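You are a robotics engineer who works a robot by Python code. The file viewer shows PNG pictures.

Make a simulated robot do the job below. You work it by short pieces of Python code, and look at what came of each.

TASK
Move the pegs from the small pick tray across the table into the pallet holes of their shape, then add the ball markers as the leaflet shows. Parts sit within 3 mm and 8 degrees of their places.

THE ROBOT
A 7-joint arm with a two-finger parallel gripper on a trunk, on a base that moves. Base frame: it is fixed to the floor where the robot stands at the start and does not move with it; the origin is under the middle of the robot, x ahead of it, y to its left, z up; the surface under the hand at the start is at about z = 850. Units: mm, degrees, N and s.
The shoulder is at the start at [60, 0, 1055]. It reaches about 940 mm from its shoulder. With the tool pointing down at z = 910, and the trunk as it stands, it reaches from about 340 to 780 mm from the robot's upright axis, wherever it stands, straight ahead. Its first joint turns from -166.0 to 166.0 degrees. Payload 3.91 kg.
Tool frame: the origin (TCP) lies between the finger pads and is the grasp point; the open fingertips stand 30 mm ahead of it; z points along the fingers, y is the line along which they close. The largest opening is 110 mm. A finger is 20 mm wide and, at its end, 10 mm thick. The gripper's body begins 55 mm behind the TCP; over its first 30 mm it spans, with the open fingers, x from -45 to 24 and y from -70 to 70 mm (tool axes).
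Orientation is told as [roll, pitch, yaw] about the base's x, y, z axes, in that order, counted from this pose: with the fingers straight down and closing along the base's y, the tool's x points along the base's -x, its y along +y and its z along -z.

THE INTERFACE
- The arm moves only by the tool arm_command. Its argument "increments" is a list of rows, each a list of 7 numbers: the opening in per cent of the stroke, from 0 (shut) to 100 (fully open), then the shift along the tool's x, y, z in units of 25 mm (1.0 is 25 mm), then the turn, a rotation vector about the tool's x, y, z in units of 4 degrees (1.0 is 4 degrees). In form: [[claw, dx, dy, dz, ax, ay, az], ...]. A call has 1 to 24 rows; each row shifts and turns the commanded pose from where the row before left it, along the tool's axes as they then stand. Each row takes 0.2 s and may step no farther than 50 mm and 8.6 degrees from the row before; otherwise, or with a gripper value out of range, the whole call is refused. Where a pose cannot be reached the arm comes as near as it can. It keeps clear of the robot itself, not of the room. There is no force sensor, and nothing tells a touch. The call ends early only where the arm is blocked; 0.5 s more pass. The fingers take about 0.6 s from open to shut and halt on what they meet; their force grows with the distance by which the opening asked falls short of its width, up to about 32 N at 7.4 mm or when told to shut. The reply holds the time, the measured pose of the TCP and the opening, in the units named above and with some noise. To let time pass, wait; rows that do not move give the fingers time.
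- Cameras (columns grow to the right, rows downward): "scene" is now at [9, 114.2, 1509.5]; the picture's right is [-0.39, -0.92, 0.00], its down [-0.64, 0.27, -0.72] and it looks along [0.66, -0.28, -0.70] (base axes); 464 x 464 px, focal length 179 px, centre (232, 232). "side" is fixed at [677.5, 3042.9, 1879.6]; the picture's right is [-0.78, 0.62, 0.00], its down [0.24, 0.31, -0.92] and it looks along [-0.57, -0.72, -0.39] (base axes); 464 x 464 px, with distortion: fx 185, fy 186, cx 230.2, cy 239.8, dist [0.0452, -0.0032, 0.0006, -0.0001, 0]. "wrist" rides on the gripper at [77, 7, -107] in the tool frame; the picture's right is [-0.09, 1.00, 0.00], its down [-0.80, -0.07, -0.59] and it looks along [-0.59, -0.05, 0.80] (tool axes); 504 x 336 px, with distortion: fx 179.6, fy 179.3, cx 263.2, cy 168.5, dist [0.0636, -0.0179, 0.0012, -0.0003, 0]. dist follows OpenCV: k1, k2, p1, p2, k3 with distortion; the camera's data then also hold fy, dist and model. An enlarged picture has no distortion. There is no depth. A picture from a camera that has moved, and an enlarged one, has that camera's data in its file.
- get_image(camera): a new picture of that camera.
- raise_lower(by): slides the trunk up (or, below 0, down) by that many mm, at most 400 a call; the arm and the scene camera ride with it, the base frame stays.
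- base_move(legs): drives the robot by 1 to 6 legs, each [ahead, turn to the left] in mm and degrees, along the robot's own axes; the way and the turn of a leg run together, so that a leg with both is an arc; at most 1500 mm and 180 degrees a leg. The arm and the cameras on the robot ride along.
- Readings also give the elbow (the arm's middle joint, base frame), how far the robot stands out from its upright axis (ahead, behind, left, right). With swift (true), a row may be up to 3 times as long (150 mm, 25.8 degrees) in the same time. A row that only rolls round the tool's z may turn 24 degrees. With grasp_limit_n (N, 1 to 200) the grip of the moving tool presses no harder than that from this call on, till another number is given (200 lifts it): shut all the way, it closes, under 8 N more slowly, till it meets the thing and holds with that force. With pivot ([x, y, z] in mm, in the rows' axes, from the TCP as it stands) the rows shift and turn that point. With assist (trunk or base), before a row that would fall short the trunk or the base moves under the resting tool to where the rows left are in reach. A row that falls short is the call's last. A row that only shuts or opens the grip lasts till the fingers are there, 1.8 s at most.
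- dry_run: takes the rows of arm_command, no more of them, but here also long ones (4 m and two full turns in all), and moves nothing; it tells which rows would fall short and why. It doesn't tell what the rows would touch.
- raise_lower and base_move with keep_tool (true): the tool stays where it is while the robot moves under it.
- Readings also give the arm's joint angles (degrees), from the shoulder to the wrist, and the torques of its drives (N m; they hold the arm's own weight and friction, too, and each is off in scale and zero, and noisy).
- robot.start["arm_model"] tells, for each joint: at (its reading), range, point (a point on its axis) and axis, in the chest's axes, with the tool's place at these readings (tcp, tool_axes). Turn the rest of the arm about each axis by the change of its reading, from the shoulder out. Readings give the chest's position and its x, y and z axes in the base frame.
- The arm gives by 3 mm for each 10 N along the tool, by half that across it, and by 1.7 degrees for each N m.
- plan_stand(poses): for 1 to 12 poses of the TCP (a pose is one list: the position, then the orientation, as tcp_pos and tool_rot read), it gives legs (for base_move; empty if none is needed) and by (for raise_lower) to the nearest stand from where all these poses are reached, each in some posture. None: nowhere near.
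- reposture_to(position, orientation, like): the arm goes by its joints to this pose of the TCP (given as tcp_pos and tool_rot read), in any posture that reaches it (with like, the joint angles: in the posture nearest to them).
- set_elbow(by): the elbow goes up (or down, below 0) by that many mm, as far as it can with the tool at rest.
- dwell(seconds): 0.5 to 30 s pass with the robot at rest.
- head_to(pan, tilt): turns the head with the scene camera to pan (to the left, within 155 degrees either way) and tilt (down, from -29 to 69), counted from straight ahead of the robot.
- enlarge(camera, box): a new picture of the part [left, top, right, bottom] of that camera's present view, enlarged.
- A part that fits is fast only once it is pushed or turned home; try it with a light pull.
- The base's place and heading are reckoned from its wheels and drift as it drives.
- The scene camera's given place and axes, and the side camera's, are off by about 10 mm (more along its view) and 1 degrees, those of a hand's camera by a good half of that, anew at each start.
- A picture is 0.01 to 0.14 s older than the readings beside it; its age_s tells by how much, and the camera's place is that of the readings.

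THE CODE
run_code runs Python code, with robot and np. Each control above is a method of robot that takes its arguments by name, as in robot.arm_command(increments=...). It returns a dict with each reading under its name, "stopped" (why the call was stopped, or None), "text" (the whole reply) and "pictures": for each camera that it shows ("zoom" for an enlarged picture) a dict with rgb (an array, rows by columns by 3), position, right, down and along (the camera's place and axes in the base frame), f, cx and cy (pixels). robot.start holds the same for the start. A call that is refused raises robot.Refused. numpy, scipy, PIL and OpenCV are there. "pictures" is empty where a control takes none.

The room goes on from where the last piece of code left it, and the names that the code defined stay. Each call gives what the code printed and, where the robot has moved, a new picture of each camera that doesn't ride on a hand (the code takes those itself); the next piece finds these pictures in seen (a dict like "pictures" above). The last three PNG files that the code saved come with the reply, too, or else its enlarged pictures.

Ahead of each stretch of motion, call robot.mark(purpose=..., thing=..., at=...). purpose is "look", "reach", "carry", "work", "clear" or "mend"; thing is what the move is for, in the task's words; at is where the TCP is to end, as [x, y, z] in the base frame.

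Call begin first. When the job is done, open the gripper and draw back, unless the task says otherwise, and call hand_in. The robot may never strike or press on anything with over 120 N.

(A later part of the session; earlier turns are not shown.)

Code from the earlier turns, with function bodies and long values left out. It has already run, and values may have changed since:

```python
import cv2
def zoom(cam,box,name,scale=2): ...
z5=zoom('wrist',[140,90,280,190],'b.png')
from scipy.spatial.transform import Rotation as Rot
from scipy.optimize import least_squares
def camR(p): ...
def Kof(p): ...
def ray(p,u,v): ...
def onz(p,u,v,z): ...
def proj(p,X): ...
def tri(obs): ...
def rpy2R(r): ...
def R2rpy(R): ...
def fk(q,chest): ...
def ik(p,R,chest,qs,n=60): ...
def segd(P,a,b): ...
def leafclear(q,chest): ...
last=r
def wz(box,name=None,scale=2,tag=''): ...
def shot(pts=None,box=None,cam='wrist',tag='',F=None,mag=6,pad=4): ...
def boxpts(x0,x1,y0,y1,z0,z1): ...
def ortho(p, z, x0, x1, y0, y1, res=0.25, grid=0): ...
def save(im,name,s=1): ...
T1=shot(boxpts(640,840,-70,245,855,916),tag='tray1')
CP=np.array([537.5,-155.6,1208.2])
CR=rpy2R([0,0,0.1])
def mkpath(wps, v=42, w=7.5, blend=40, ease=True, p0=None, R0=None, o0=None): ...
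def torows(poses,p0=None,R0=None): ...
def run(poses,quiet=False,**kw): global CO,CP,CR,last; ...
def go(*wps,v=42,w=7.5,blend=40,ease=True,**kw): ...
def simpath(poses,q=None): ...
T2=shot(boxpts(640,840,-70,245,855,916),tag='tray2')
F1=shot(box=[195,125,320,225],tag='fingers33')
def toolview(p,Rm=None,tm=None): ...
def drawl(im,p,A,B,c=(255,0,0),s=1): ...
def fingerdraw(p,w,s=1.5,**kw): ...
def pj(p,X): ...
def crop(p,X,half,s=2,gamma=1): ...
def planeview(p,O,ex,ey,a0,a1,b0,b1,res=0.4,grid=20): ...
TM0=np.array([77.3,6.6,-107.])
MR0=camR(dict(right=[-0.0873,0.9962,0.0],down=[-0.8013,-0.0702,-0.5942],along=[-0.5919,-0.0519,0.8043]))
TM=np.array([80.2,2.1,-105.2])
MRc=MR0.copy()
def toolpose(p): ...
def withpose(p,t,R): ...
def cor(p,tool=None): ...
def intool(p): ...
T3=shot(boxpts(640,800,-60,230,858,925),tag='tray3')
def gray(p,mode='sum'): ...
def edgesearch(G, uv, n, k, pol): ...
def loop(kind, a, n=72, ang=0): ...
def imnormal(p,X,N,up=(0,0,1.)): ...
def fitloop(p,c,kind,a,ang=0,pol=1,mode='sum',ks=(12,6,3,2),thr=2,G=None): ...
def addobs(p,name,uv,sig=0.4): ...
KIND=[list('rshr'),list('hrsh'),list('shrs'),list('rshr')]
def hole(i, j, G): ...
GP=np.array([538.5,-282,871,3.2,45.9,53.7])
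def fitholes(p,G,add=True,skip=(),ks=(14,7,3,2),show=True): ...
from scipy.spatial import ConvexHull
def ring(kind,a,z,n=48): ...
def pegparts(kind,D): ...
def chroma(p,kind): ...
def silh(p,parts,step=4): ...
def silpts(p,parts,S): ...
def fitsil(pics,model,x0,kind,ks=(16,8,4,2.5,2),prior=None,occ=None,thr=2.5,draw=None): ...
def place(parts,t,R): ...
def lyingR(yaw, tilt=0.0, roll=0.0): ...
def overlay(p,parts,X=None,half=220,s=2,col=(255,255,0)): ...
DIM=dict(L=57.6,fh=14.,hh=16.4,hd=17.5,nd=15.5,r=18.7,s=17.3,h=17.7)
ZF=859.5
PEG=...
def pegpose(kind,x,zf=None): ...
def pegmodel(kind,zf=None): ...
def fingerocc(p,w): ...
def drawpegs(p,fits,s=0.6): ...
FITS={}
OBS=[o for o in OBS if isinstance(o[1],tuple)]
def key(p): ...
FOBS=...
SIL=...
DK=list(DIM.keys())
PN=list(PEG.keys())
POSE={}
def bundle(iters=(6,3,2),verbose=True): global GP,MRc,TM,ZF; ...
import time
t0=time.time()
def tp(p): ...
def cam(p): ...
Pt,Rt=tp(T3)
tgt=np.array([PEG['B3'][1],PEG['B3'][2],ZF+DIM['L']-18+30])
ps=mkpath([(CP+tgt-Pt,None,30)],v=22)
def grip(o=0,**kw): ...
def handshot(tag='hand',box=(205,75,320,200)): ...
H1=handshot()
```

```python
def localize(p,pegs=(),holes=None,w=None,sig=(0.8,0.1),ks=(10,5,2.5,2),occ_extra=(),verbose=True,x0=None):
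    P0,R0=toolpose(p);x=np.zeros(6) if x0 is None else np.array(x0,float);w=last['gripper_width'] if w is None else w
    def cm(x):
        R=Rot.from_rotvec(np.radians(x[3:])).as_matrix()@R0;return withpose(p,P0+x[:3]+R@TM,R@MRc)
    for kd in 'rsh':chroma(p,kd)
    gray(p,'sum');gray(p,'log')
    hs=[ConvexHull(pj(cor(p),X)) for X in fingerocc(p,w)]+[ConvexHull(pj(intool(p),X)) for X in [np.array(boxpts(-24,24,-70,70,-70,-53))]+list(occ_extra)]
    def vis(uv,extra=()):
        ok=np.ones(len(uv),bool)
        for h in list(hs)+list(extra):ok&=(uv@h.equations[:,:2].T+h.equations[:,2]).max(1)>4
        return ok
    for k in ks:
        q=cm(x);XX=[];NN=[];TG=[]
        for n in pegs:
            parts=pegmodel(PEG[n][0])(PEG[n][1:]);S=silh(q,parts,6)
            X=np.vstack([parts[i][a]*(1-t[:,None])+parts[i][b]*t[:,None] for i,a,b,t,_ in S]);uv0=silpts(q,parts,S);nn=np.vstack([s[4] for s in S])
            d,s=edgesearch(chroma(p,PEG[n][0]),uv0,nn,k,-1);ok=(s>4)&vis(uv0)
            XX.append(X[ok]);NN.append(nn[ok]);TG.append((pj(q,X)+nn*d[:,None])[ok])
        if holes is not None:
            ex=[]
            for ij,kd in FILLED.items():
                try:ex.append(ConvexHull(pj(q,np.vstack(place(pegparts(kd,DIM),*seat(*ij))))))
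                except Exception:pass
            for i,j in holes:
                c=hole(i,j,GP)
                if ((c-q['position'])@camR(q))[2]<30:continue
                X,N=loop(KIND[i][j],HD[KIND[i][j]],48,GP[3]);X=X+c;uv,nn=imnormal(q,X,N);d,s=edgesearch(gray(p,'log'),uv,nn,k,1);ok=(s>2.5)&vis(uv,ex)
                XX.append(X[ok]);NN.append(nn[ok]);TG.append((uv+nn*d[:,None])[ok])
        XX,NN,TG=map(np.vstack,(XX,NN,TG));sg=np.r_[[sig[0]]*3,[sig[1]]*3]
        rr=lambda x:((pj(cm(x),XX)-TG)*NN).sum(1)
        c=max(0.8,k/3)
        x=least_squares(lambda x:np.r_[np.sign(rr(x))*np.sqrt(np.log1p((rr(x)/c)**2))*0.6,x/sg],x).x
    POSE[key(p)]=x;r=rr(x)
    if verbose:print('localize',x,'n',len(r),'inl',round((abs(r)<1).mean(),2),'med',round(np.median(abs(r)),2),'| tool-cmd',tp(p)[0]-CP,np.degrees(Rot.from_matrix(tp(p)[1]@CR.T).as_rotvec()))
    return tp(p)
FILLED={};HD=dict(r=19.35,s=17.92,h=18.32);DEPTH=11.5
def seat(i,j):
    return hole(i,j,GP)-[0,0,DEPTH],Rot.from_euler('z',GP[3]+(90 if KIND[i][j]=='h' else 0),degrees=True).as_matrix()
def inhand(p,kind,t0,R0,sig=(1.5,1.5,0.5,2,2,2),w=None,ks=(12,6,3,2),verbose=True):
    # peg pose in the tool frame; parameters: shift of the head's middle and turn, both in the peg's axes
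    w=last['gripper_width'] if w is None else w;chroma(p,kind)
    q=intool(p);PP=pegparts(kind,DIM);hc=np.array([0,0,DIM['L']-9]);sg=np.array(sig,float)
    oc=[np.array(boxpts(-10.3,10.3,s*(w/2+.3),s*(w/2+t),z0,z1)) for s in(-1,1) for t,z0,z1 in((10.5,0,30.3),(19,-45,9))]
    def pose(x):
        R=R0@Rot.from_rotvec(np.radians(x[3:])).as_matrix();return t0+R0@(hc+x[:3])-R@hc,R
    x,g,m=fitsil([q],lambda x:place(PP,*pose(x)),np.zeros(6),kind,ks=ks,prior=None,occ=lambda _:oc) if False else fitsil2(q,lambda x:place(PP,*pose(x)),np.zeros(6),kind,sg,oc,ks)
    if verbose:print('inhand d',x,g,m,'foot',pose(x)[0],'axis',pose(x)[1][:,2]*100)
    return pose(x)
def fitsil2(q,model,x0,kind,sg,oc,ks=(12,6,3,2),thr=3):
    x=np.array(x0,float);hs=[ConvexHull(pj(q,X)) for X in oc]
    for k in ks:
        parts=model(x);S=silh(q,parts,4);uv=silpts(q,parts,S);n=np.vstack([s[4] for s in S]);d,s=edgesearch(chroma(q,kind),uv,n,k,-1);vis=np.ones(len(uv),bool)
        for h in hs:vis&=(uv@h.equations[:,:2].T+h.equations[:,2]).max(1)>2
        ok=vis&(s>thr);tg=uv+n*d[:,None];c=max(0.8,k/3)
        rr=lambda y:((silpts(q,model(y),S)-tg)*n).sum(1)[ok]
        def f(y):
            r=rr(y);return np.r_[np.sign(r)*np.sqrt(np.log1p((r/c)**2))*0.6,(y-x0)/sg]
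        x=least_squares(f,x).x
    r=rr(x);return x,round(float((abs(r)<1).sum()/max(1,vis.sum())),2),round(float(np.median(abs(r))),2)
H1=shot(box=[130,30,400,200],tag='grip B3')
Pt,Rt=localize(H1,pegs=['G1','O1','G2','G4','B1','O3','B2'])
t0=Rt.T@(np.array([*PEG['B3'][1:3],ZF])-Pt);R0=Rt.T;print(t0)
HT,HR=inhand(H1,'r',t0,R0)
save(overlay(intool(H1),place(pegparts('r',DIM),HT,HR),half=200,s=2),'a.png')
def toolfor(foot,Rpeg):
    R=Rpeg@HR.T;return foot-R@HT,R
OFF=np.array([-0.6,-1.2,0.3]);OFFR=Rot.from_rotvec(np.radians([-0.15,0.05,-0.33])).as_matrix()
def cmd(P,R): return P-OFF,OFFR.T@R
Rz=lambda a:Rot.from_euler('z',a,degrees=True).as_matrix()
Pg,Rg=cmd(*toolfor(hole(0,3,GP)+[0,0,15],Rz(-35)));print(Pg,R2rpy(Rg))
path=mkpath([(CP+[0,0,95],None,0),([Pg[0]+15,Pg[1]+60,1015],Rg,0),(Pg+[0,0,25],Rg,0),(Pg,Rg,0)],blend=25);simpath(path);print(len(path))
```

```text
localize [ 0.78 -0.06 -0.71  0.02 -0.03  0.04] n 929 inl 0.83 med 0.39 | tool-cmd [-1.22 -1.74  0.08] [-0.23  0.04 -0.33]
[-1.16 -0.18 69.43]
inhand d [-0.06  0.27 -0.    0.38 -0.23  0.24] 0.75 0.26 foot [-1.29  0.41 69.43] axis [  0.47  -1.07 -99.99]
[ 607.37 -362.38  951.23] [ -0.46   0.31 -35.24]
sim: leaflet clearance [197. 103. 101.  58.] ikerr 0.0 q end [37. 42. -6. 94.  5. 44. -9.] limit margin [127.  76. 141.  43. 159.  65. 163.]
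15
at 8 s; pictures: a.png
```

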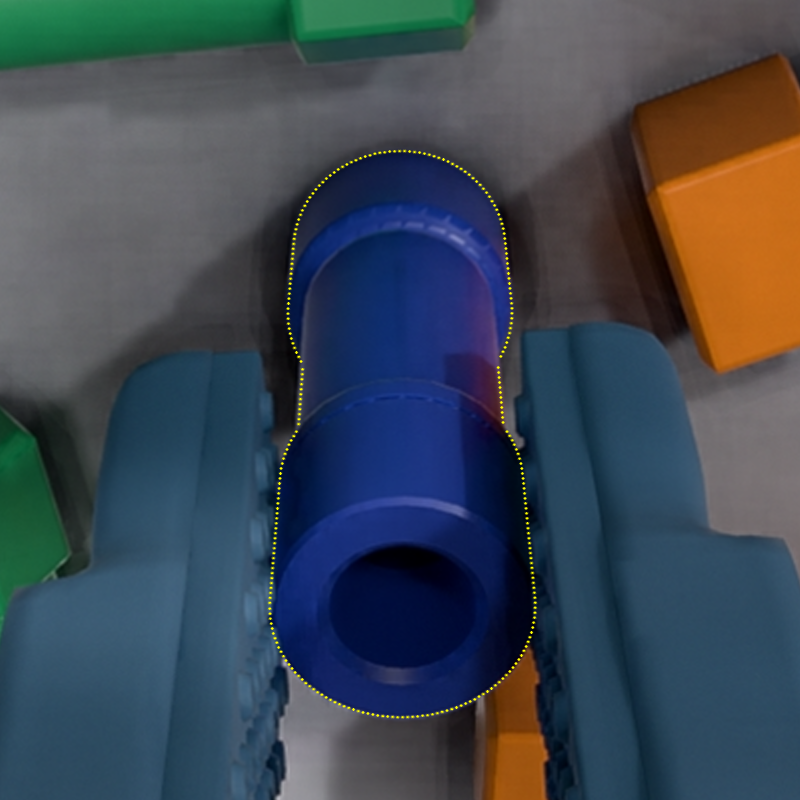

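```python
robot.mark(purpose='carry',thing='blue peg',at=[float(Pg[0]),float(Pg[1]),925.])
run(path)
P2=shot(box=[60,0,440,205],tag='hover B3')
save(P2,'a.png',0.6)
save(ortho(cor(P2),GP[2],480,680,-480,-180,0.25,20),'b.png')
o=fitholes(P2,GP,add=False,ks=(30,15,7,3,2))
```

```text
t 11.5 tcp [607.6, -364.2, 950.4] err [ 0.23 -1.82 -0.83] [-0.12  0.07 -0.16] w 16.8 q [ 36.  43.  -6.  93.   5.  45. -10.] chest 1124.2 stop None
(0, 1) s [0.73 3.38 0.  ] 18.45 1.0
(0, 2) h [0.56 2.81 0.  ] 18.81 0.94
(1, 2) s [0.02 2.96 0.  ] 18.37 0.92
(1, 3) h [-0.11  2.31  0.  ] 18.78 1.0
(2, 3) s [-0.68  2.39  0.  ] 18.45 1.0
at 12 s; pictures: scene, side, a.png, b.png
```

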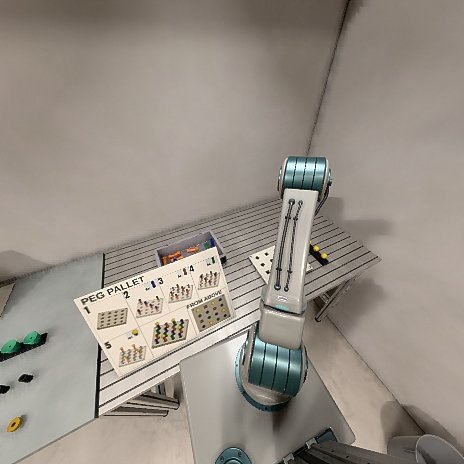

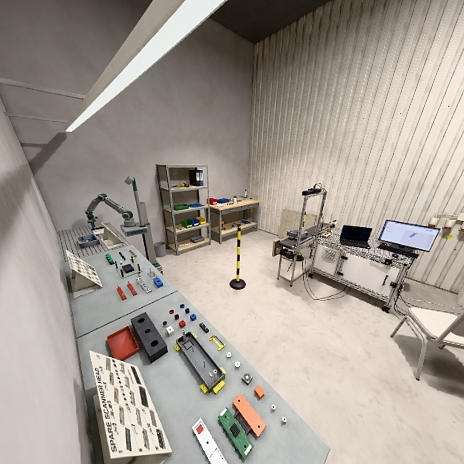

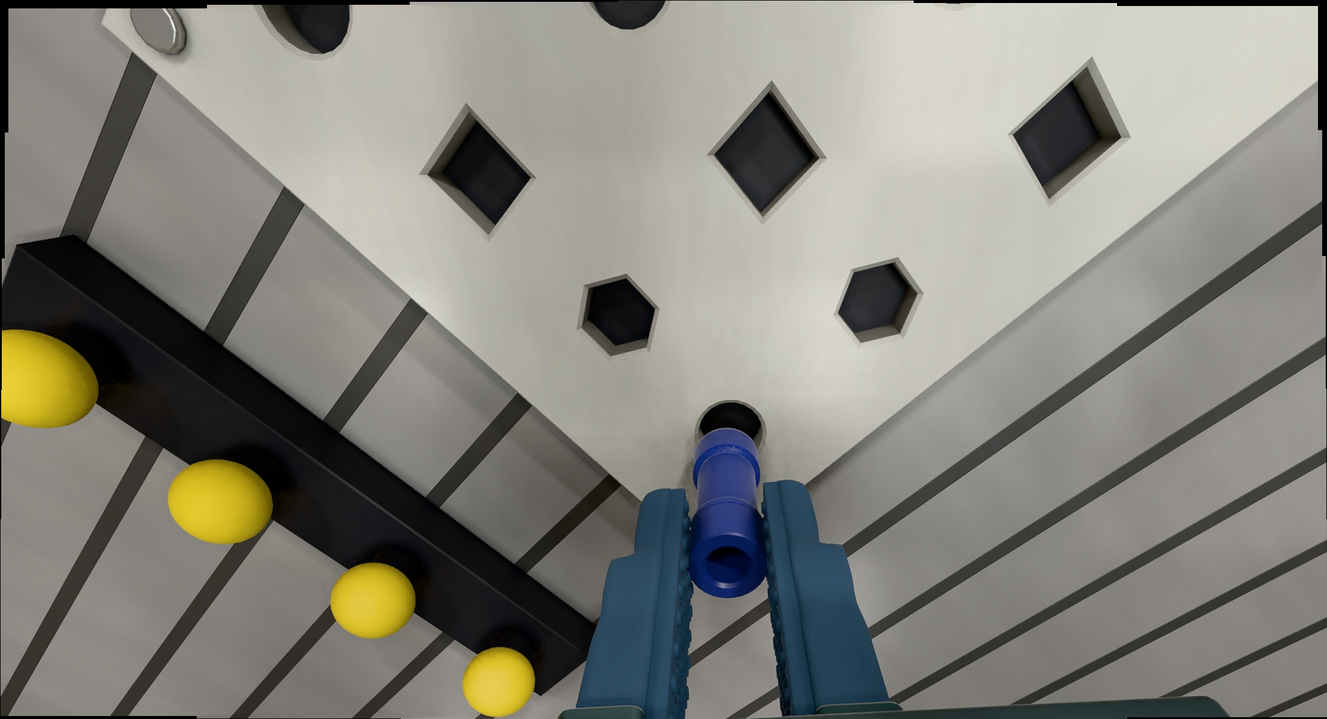

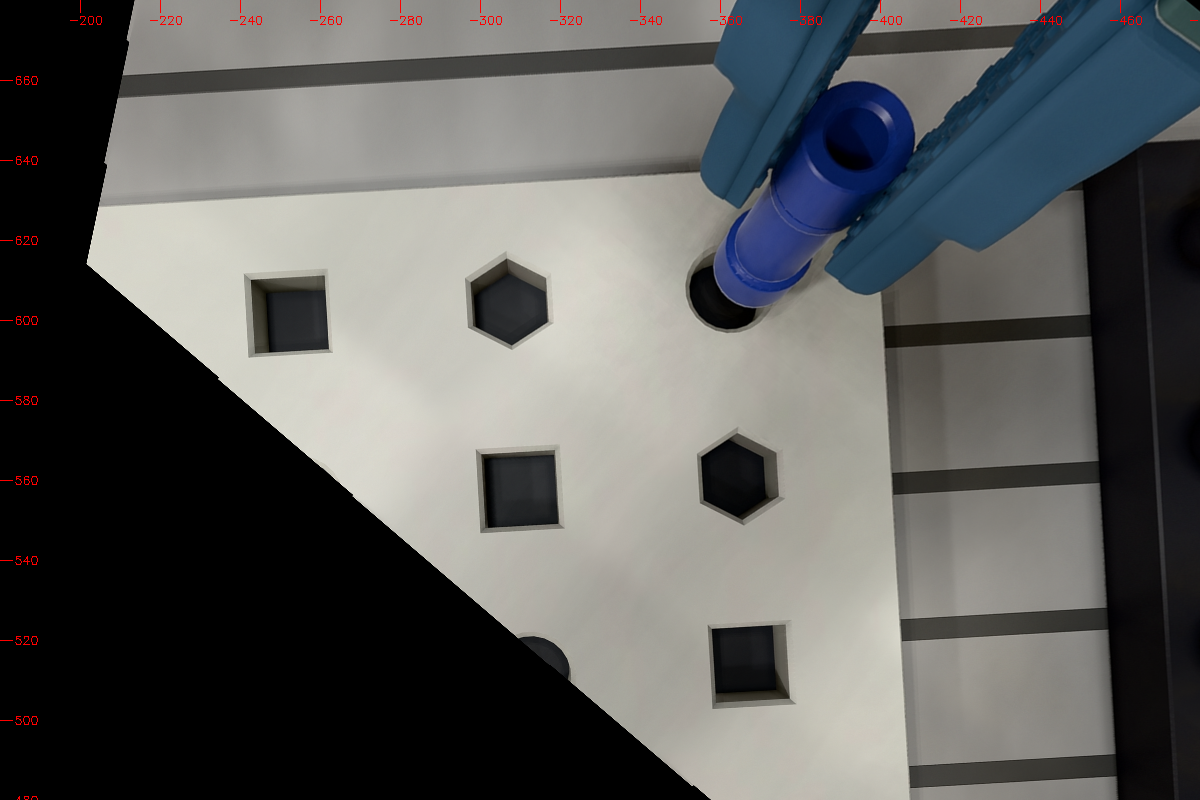

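```python
o=fitholes(P2,GP,add=True,ks=(30,15,7,3,2),show=False)
SIL.append((H1,17,['G1','O1','G2','G4','B1','O3','B2']))
bundle(iters=(2,))
q=cam(P2)
for ij in o:
    f=fitloop(q,hole(*ij,GP),KIND[ij[0]][ij[1]],18.3,GP[3],mode='log',ks=(4,2));f2=fitloop(q,hole(*ij,GP),KIND[ij[0]][ij[1]],18.3,GP[3],mode='sum',ks=(3,2));print(ij,f[0]-hole(*ij,GP),f[1],f2[1])
Pt,Rt=tp(H1);t0=Rt.T@(np.array([*PEG['B3'][1:3],ZF])-Pt);R0=Rt.T;print(t0)
HT,HR=inhand(H1,'r',t0,R0,w=16.8)
HT,HR=inhand(P2,'r',HT,HR,w=16.8)
Pt,Rt=tp(P2);print('foot - hole',Pt+Rt@HT-hole(0,3,GP),'axis',100*Rt@HR[:,2],'tool-cmd',Pt-CP,np.degrees(Rot.from_matrix(Rt@CR.T).as_rotvec()))
c=crop(q,hole(0,2,GP),110,4);save(c,'a.png')
c=crop(q,hole(0,1,GP),150,3);save(c,'b.png')
```

```text
mount [  79.99    3.23 -107.52    0.34   -0.33   -0.46] sd [0.49 0.21 0.66 0.06 0.07 0.08]
floor 859.7115235169196 0.967517861393935 {'L': 57.54, 'fh': 13.57, 'hh': 16.75, 'hd': 17.74, 'nd': 15.56, 'r': 18.7, 's': 17.76, 'h': 17.84}
pallet [ 532.75 -285.17  871.24    3.47   45.85   53.85] sd [0.66 0.54 1.3  0.09 0.13 0.16]
finger [ 0.78  9.68 29.8 ] [ 0.3  -0.12 -0.5   0.38  0.29 -0.21 -0.17 -0.25]
sil med 0.4047406511073605 holes rms 0.2216981520231923
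[[ 0.49  0.32 -0.28  0.08 -0.05 -0.06]
 [ 0.05  0.94  0.27 -0.01  0.01  0.05]
 [-0.34 -0.41  0.07  0.01 -0.01  0.13]
 [ 0.04 -0.12 -0.02 -0.02  0.05 -0.04]
 [-0.79  0.13  0.25 -0.07  0.02 -0.03]
 [ 0.6   0.03 -0.29 -0.01 -0.02  0.01]]
(0, 1) [ 0.02 -0.02  0.  ] 18.057545912045768 18.095986626656398
(0, 2) [-0.    0.01  0.  ] 18.403506939204018 18.487657102657824
(1, 2) [-0.01  0.03  0.  ] 17.967088836316247 18.049573779916813
(1, 3) [0. 0. 0.] 18.364109264314756 18.439111467541338
(2, 3) [-0.01 -0.02  0.  ] 18.042616230338947 18.092302770006672
[-1.15 -0.14 69.13]
inhand d [-0.07  0.27  0.    0.36 -0.25  0.26] 0.76 0.24 foot [-1.28  0.44 69.13] axis [  0.53  -1.1  -99.99]
inhand d [ 0.05  0.01 -0.09 -0.14 -0.2  -0.08] 0.84 0.29 foot [-1.5   0.33 69.22] axis [  0.87  -0.86 -99.99]
foot - hole [ 1.79 -3.17 10.42] axis [ -0.12   0.12 100.  ] tool-cmd [ 0.05 -1.62 -0.34] [ 0.01  0.1  -0.19]
at 12 s; pictures: a.png, b.png
```

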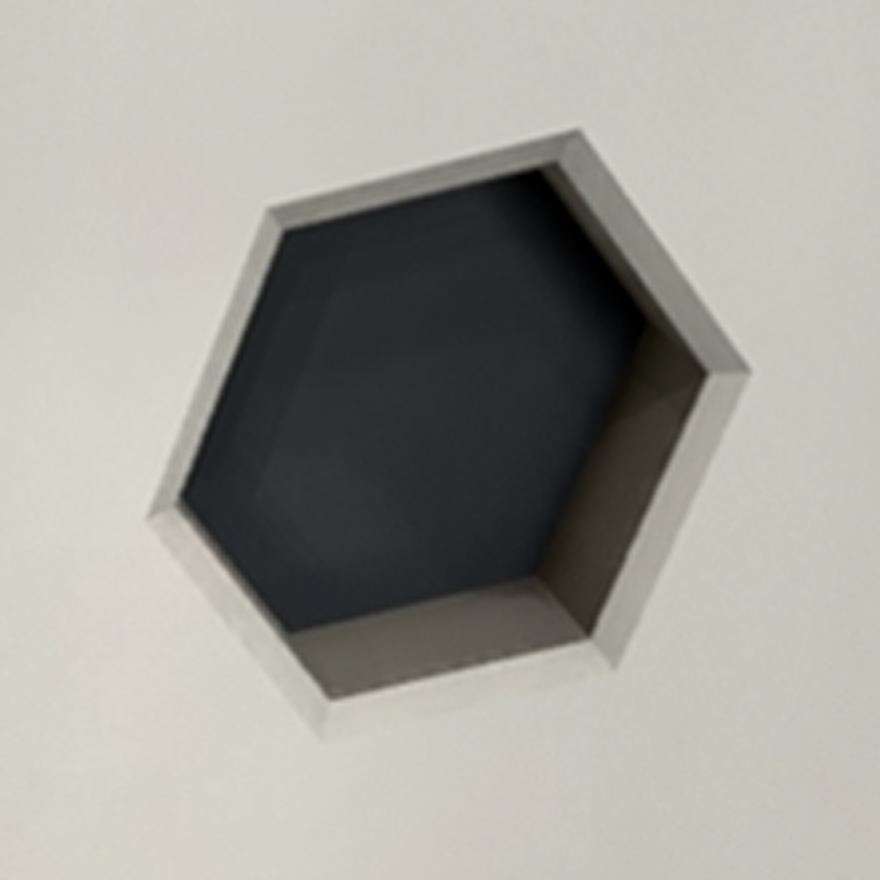

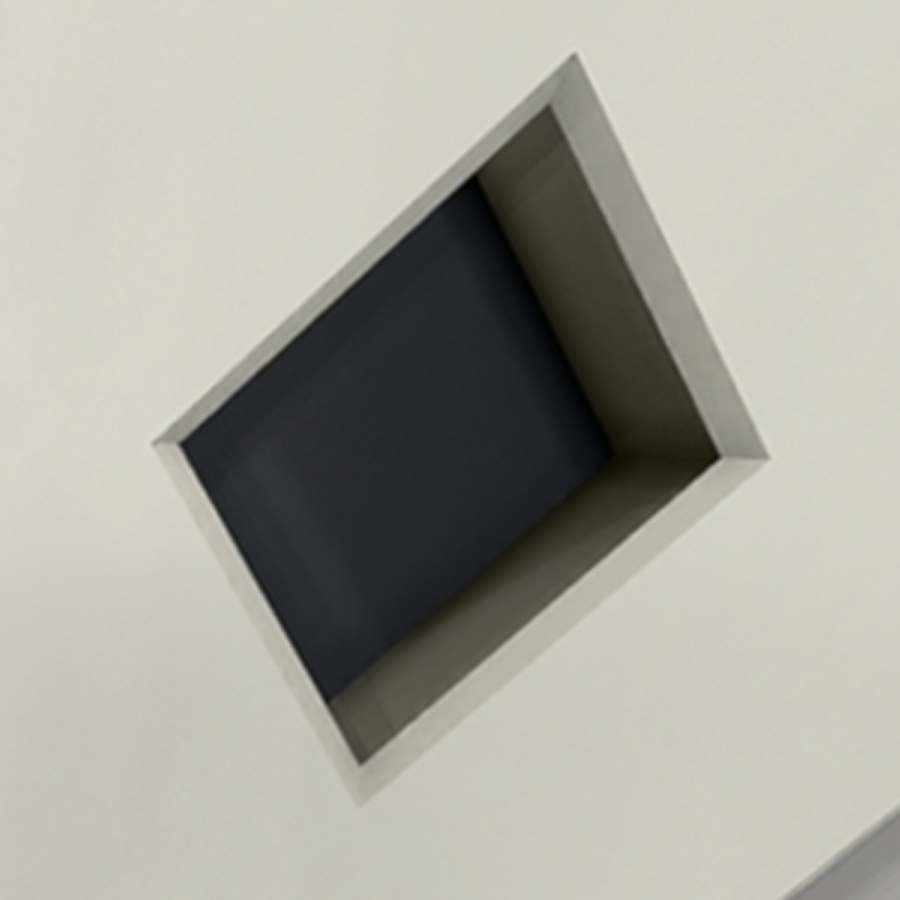

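```python
A=onz(c,720,456,GP[2]);r_=ray(c,613,455);t=((A-c['position'])[:2]@r_[:2])/(r_[:2]@r_[:2]);B=c['position']+t*r_;print('depth',A-B)
DEPTH=float(A[2]-B[2]);HD=dict(r=19.2,s=18.03,h=18.4)
ALLH=[(i,j) for i in range(4) for j in range(4)]
e=Pt+Rt@HT-hole(0,3,GP)
go((CP-e+[0,0,3.5],None,0),v=10)
P3=shot(box=[60,0,440,205],tag='hover B3 b')
Pt,Rt=localize(P3,holes=ALLH,occ_extra=[np.vstack(place(pegparts('r',DIM),HT,HR))])
HT,HR=inhand(P3,'r',HT,HR)
e=Pt+Rt@HT-hole(0,3,GP);print('foot - hole',e)
save(crop(cam(P3),hole(0,3,GP),130,3.5),'a.png')
```

```text
depth [-0.08  0.07 10.56]
t 12.1 tcp [604.8, -359.5, 943.5] err [-0.77 -0.3  -0.81] [-0.12  0.07 -0.16] w 16.8 q [ 36.  43.  -6.  95.   6.  43. -10.] chest 1124.2 stop None
localize [ 1.07  0.31 -0.28 -0.02 -0.04  0.05] n 305 inl 0.88 med 0.23 | tool-cmd [-1.1  -0.51  0.02] [-0.08  0.13 -0.21]
inhand d [ 0.06 -0.01 -0.09 -0.    0.1  -0.12] 0.79 0.38 foot [-1.48  0.32 69.3 ] axis [  0.71  -0.86 -99.99]
foot - hole [-1.2   1.    3.78]
at 12 s; pictures: scene, side, a.png
```

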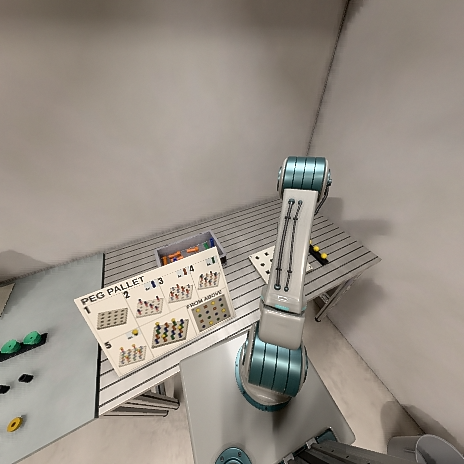

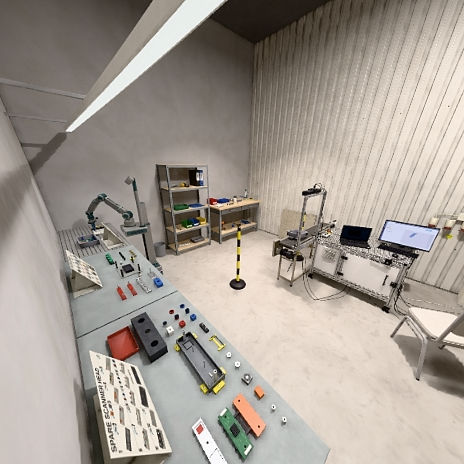

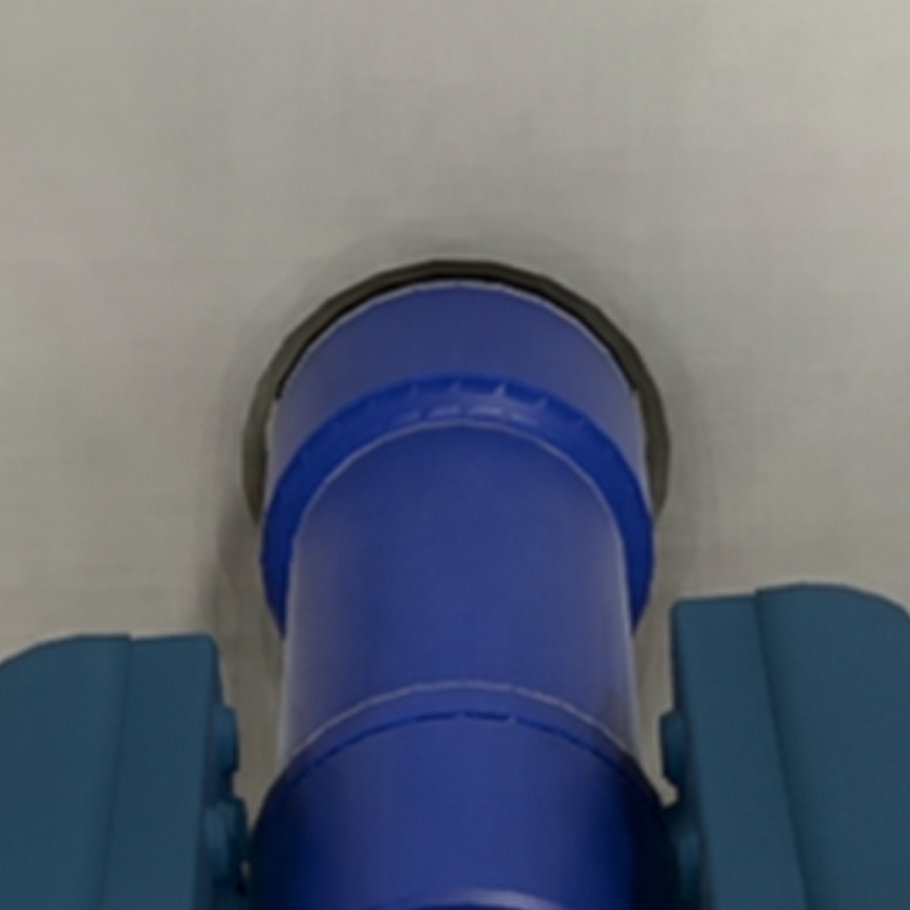

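```python
def report(p,ij,kind,Rt=None):
    global HT,HR
    Pt,Rt=localize(p,holes=ALLH,occ_extra=[np.vstack(place(pegparts(kind,DIM),HT,HR))])
    HT,HR=inhand(p,kind,HT,HR)
    e=Pt+Rt@HT-hole(*ij,GP);Rp=Rt@HR
    yaw=np.degrees(np.arctan2(Rp[1,0],Rp[0,0]))-GP[3]-(90 if kind=='h' else 0);per={'r':360,'s':90,'h':60}[kind];yaw=(yaw+per/2)%per-per/2
    print('foot - hole',e,'lean deg',np.degrees(Rp[:2,2]),'yaw',round(yaw,2));return e,Rp,yaw
a=CP+[0.6,-0.5,-1.5];b=a+[0,0,-(e[2]-1.5+DEPTH+1.5)]
print(last['joint torques'])
run([(a,CR,0)]+[(a+(b-a)*t,CR,0) for t in (0.25,0.5,0.75,1)])
print(last['joint torques'])
P4=shot(box=[60,0,440,205],tag='in B3')
e,Rp,_=report(P4,(0,3),'r')
save(crop(cam(P4),hole(0,3,GP),130,3.5),'a.png')
```

```text
[0.1, -19.64, -0.41, -7.1, -0.02, 0.16, 0.08]
t 13.4 tcp [606.0, -361.4, 928.9] err [-0.17 -1.7   0.42] [-0.02 -0.13 -0.06] w 16.8 q [ 36.  44.  -6.  95.   6.  42. -10.] chest 1124.2 stop None
[0.59, -19.62, -0.58, -5.01, -0.15, 0.63, 0.06]
localize [ 0.36  1.34  0.71 -0.02  0.05 -0.07] n 288 inl 0.89 med 0.21 | tool-cmd [-0.97 -0.88  1.5 ] [-0.14 -0.17 -0.21]
inhand d [ 0.19  0.02  0.13 -0.09 -4.5  -0.31] 0.61 0.59 foot [-5.48  0.27 69.  ] axis [  8.55  -0.74 -99.63]
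foot - hole [  3.12  -2.29 -10.27] lean deg [-3.89  2.83] yaw -38.81
at 13 s; pictures: scene, side, a.png
```

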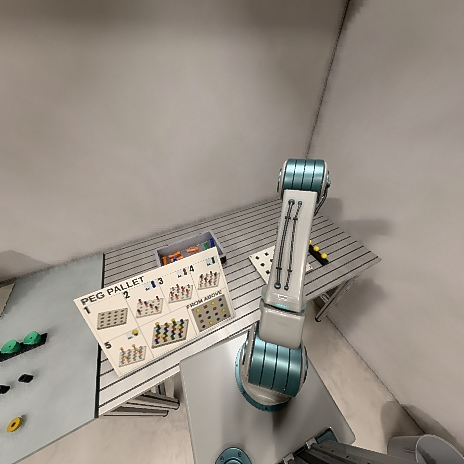

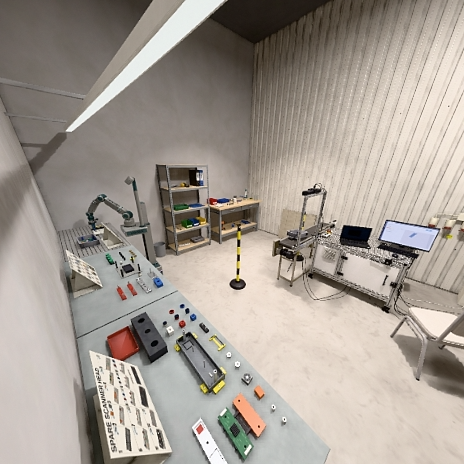

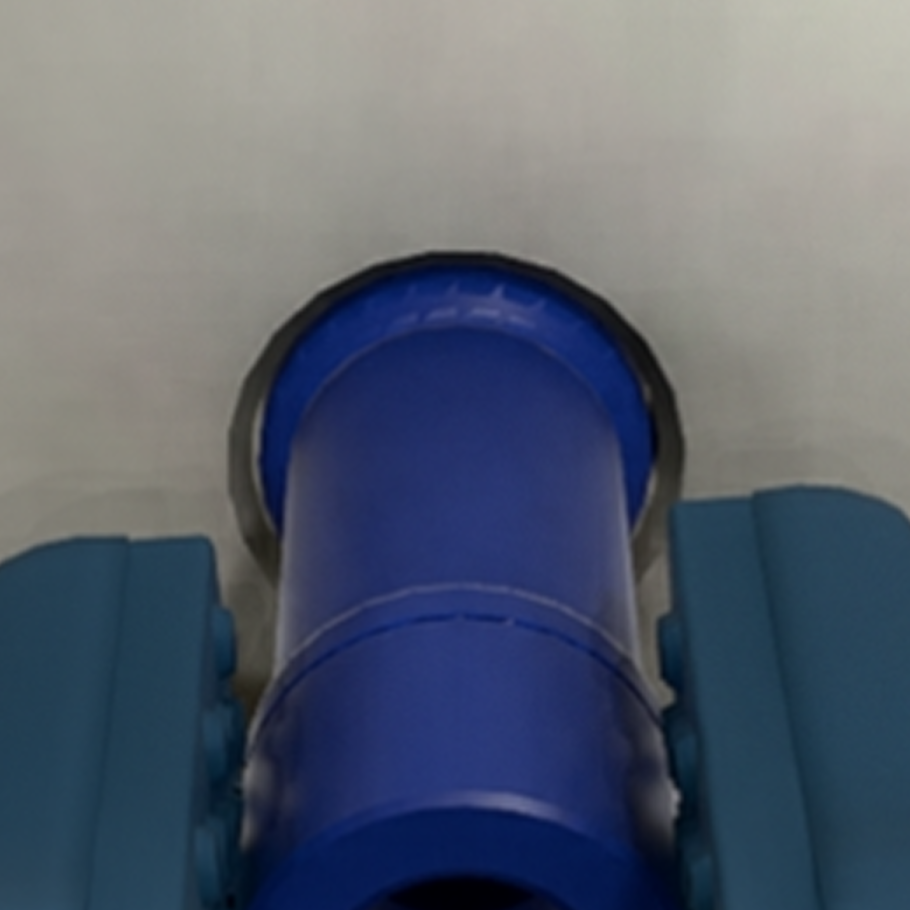

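```python
HT,HR=inhand(P3,'r',np.array([-1.48,0.32,69.3]),R0)
def depthnow(ij,kind,tag):
    p=shot(box=[60,0,440,205],tag=tag)
    Pt,Rt=localize(p,holes=ALLH,occ_extra=[np.vstack(place(pegparts(kind,DIM),HT,HR))])
    e=Pt+Rt@HT-hole(*ij,GP);print(tag,'foot - hole (if not slipped)',e,last['joint torques']);return p,e
robot.mark(purpose='work',thing='blue peg',at=list(map(float,CP)))
z0=CP[2]
run([(CP+[0,0,-2],CR,0),(CP+[0,0,-4],CR,0)])
P5,e=depthnow((0,3),'r','pressed')
run([(CP+[0,0,4],CR,0),(CP+[0,0,7.2],CR,0)])
P6,e=depthnow((0,3),'r','pulled')
save(np.hstack([crop(cam(p),hole(0,3,GP),130,2)['rgb'] for p in (P4,P5,P6)]),'a.png')
```

```text
inhand d [-0.21 -0.19 -0.12  0.22 -0.31 -0.09] 0.78 0.39 foot [-1.53  0.31 69.42] axis [  0.62  -0.86 -99.99]
t 13.8 tcp [605.9, -361.3, 928.8] err [-0.27 -1.6   4.32] [-0.08 -0.21 -0.06] w 16.8 q [ 36.  44.  -6.  95.   6.  42. -10.] chest 1125.3 stop None
localize [ 0.39  1.36  0.72 -0.02  0.05 -0.07] n 288 inl 0.9 med 0.21 | tool-cmd [-1.1  -0.79  5.45] [-0.21 -0.25 -0.21]
pressed foot - hole (if not slipped) [ -0.11   0.04 -10.74] [1.16, -14.08, -0.31, -3.45, -0.13, 0.34, 0.02]
t 14.6 tcp [605.0, -362.0, 931.8] err [-1.17 -2.3   0.12] [-0.02 -0.13 -0.26] w 16.8 q [ 36.  44.  -6.  95.   6.  42. -10.] chest 1124.9 stop None
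localize [0.91 0.71 0.26 0.01 0.01 0.03] n 290 inl 0.9 med 0.21 | tool-cmd [-1.14 -1.    0.64] [-0.06 -0.25 -0.2 ]
pulled foot - hole (if not slipped) [-0.16  0.   -8.35] [1.38, -20.47, -1.37, -5.47, -0.32, 0.55, 0.0]
at 15 s; pictures: scene, side, a.png
```

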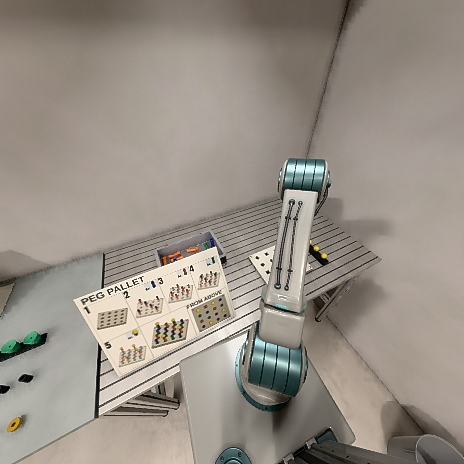

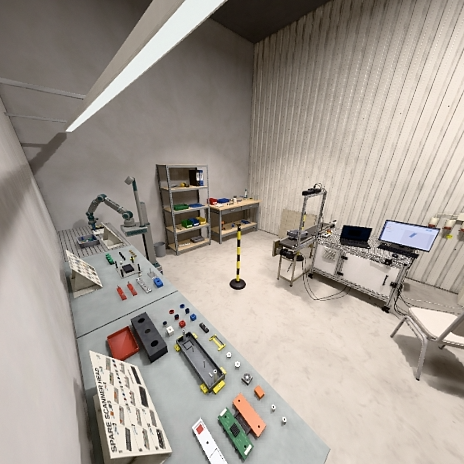

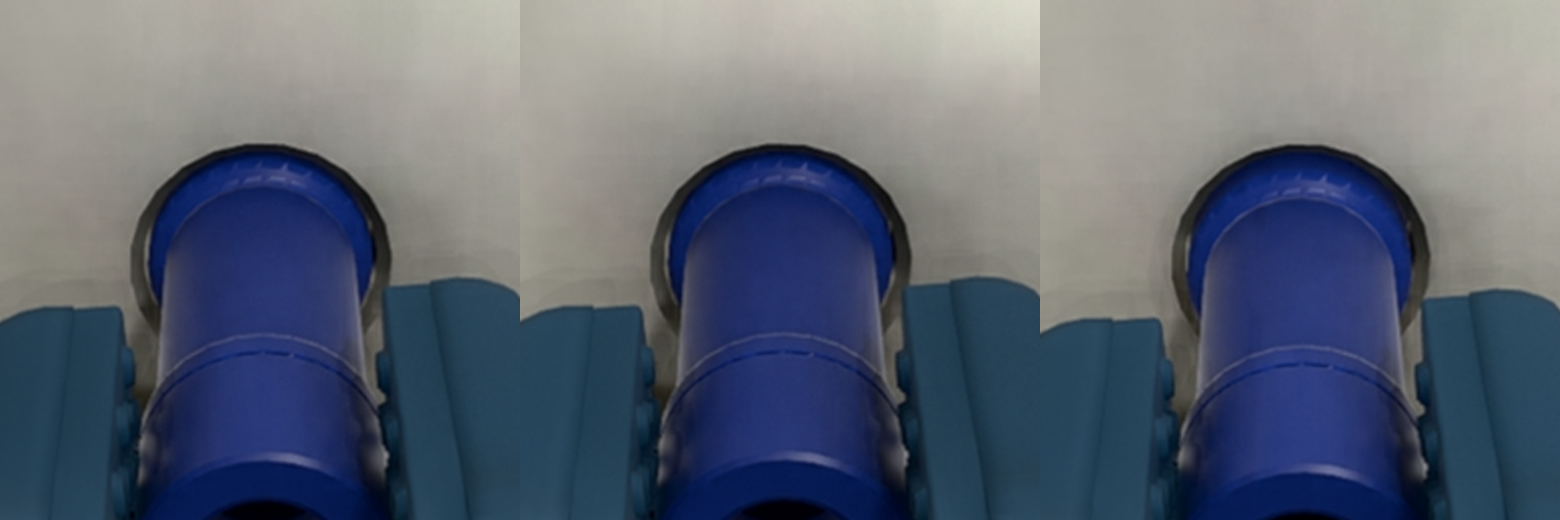

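```python
zh=z0+1.5   # commanded height at which the peg just meets the floor
def atz(z,o=0): return (np.array([CP[0],CP[1],z]),CR,o)
robot.mark(purpose='work',thing='blue peg',at=[float(CP[0]),float(CP[1]),float(zh)])
run([atz(zh+8),atz(zh+13.5),atz(zh+13.5),atz(zh+9),atz(zh+4),atz(zh),atz(zh-4),atz(zh-8.5)])
P5,e=depthnow((0,3),'r','pressed')
run([atz(zh-3),atz(zh),atz(zh+1.0)])
P6,e=depthnow((0,3),'r','pulled')
save(np.hstack([crop(cam(p),hole(0,3,GP),130,2)['rgb'] for p in (P4,P5,P6)]),'a.png')
```

```text
t 16.5 tcp [604.6, -362.0, 928.2] err [-1.57 -2.3   6.72] [-0.08 -0.21 -0.26] w 16.8 q [ 36.  44.  -6.  94.   6.  42. -10.] chest 1125.0 stop None
localize [-0.35  0.02  1.44 -0.01  0.02 -0.04] n 288 inl 0.89 med 0.21 | tool-cmd [-1.1  -0.97  8.31] [-0.05 -0.25 -0.19]
pressed foot - hole (if not slipped) [ -0.11   0.04 -10.87] [1.45, -10.38, -0.81, -2.08, -0.31, -0.2, 0.02]
t 17.4 tcp [605.9, -361.4, 931.1] err [-0.27 -1.7   0.12] [-0.08 -0.21 -0.16] w 16.8 q [ 36.  44.  -6.  95.   6.  42. -10.] chest 1125.1 stop None
localize [ 0.51  0.26  1.46 -0.05  0.05  0.01] n 290 inl 0.9 med 0.24 | tool-cmd [-1.06 -0.86  0.63] [-0.12 -0.19 -0.23]
pulled foot - hole (if not slipped) [-0.14  0.07 -9.06] [0.69, -19.49, -0.98, -5.64, -0.24, 0.73, 0.02]
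at 17 s; pictures: scene, side, a.png
```

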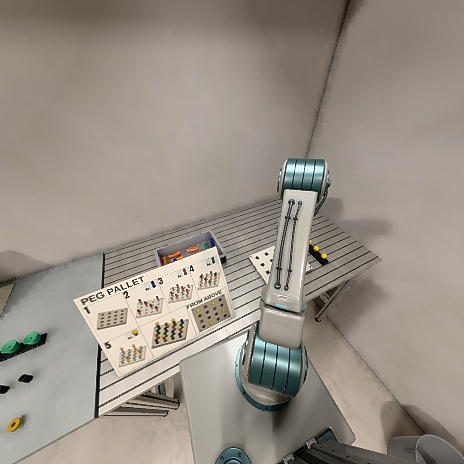

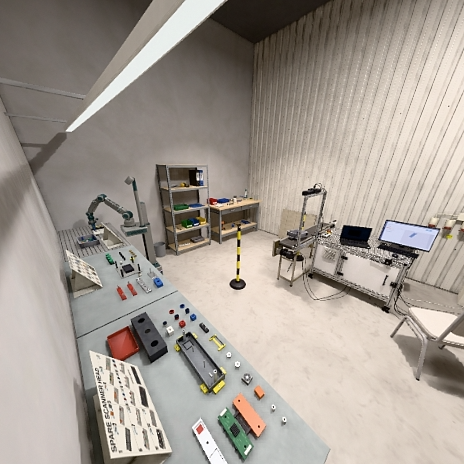

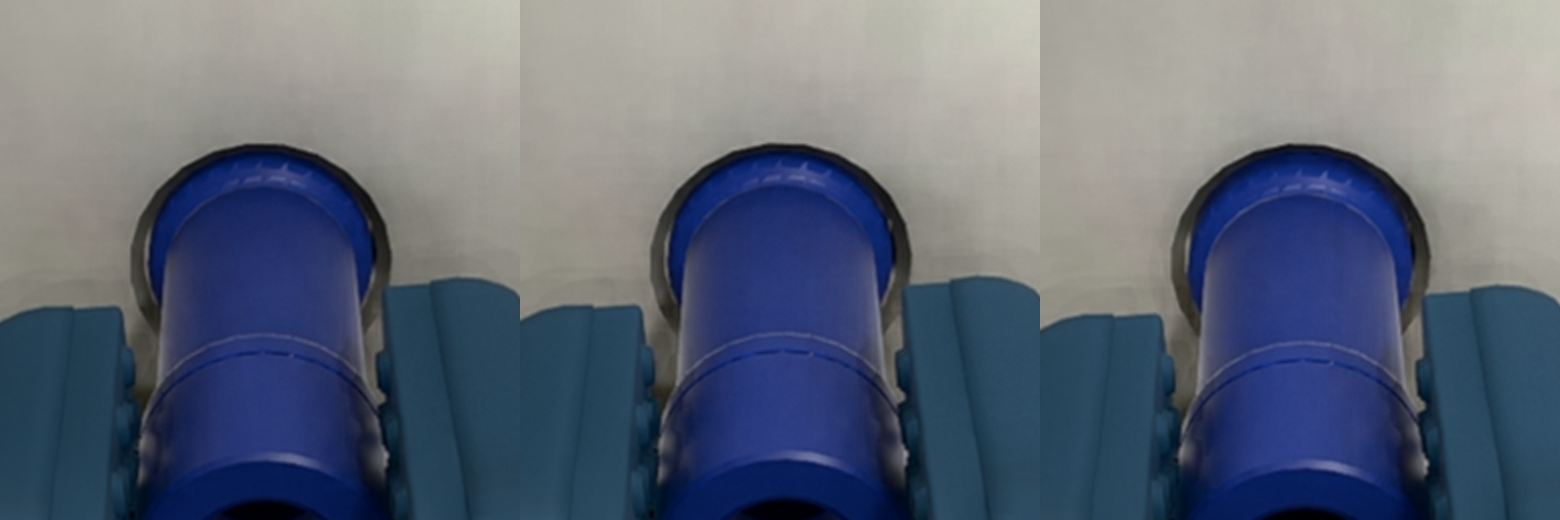

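```python
run([atz(zh-1.2)])
robot.mark(purpose='clear',thing='blue peg',at=[float(CP[0]),float(CP[1]),float(zh)])
grip(28)
FILLED[0,3]='r';PLACED=['B3']
c1,c2,c3=cam(T1),cam(T2),cam(T3)
RIM=[tri([(c1,158,177),(c3,157/.6,193/.6)]),tri([(c1,159,504),(c2,528/.7,679/.7)]),tri([(c1,769,425),(c2,1403/.7,543/.7),(c3,1265/.6,634/.6)])]
for r_ in RIM:print(r_)
print(onz(c1,925,55,RIM[2][0][2]))
print('floor',onz(c2,583/.7,583/.7,ZF),onz(c2,1291/.7,465/.7,ZF),onz(c3,1140/.6,538/.6,ZF))
print('floor lines',onz(c2,360/.7,48/.7,ZF),onz(c3,295/.6,182/.6,ZF),onz(c3,1297/.6,12/.6,ZF),onz(c3,1185/.6,365/.6,ZF))
save(ortho(c3,ZF,615,830,-60,255,0.28,20),'a.png')
save(ortho(c3,RIM[0][0][2],615,830,-80,265,0.28,20),'b.png')
```

```text
t 17.9 tcp [604.9, -360.4, 930.1] err [-1.27 -0.7   1.32] [-0.19 -0.37 -0.26] w 16.8 q [ 36.  44.  -6.  95.   6.  41. -10.] chest 1125.3 stop None
t 18.5 tcp [604.0, -360.7, 928.9] err [-2.17 -1.    0.12] [ 0.04 -0.05 -0.16] w 31.2 q [ 36.  44.  -6.  95.   6.  42. -10.] chest 1125.2 stop None
(array([643.67, -42.79, 924.26]), [0.05808888266145966, 0.05808888266133264])
(array([813.54, -26.65, 924.94]), [0.1757699984720477, 0.17576999847197516])
(array([787.53, 243.19, 923.81]), [0.8032078495078606, 0.4566539201089342, 0.39596962777351546])
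[618.78 227.18 923.81]
floor [812.5  -25.87 859.71] [787.06 242.19 859.71] [792.08 248.31 859.71]
floor lines [645.71 -40.95 859.71] [646.26 -40.75 859.71] [633.9  226.83 859.71] [723.42 236.83 859.71]
at 19 s; pictures: scene, side, a.png, b.png
```

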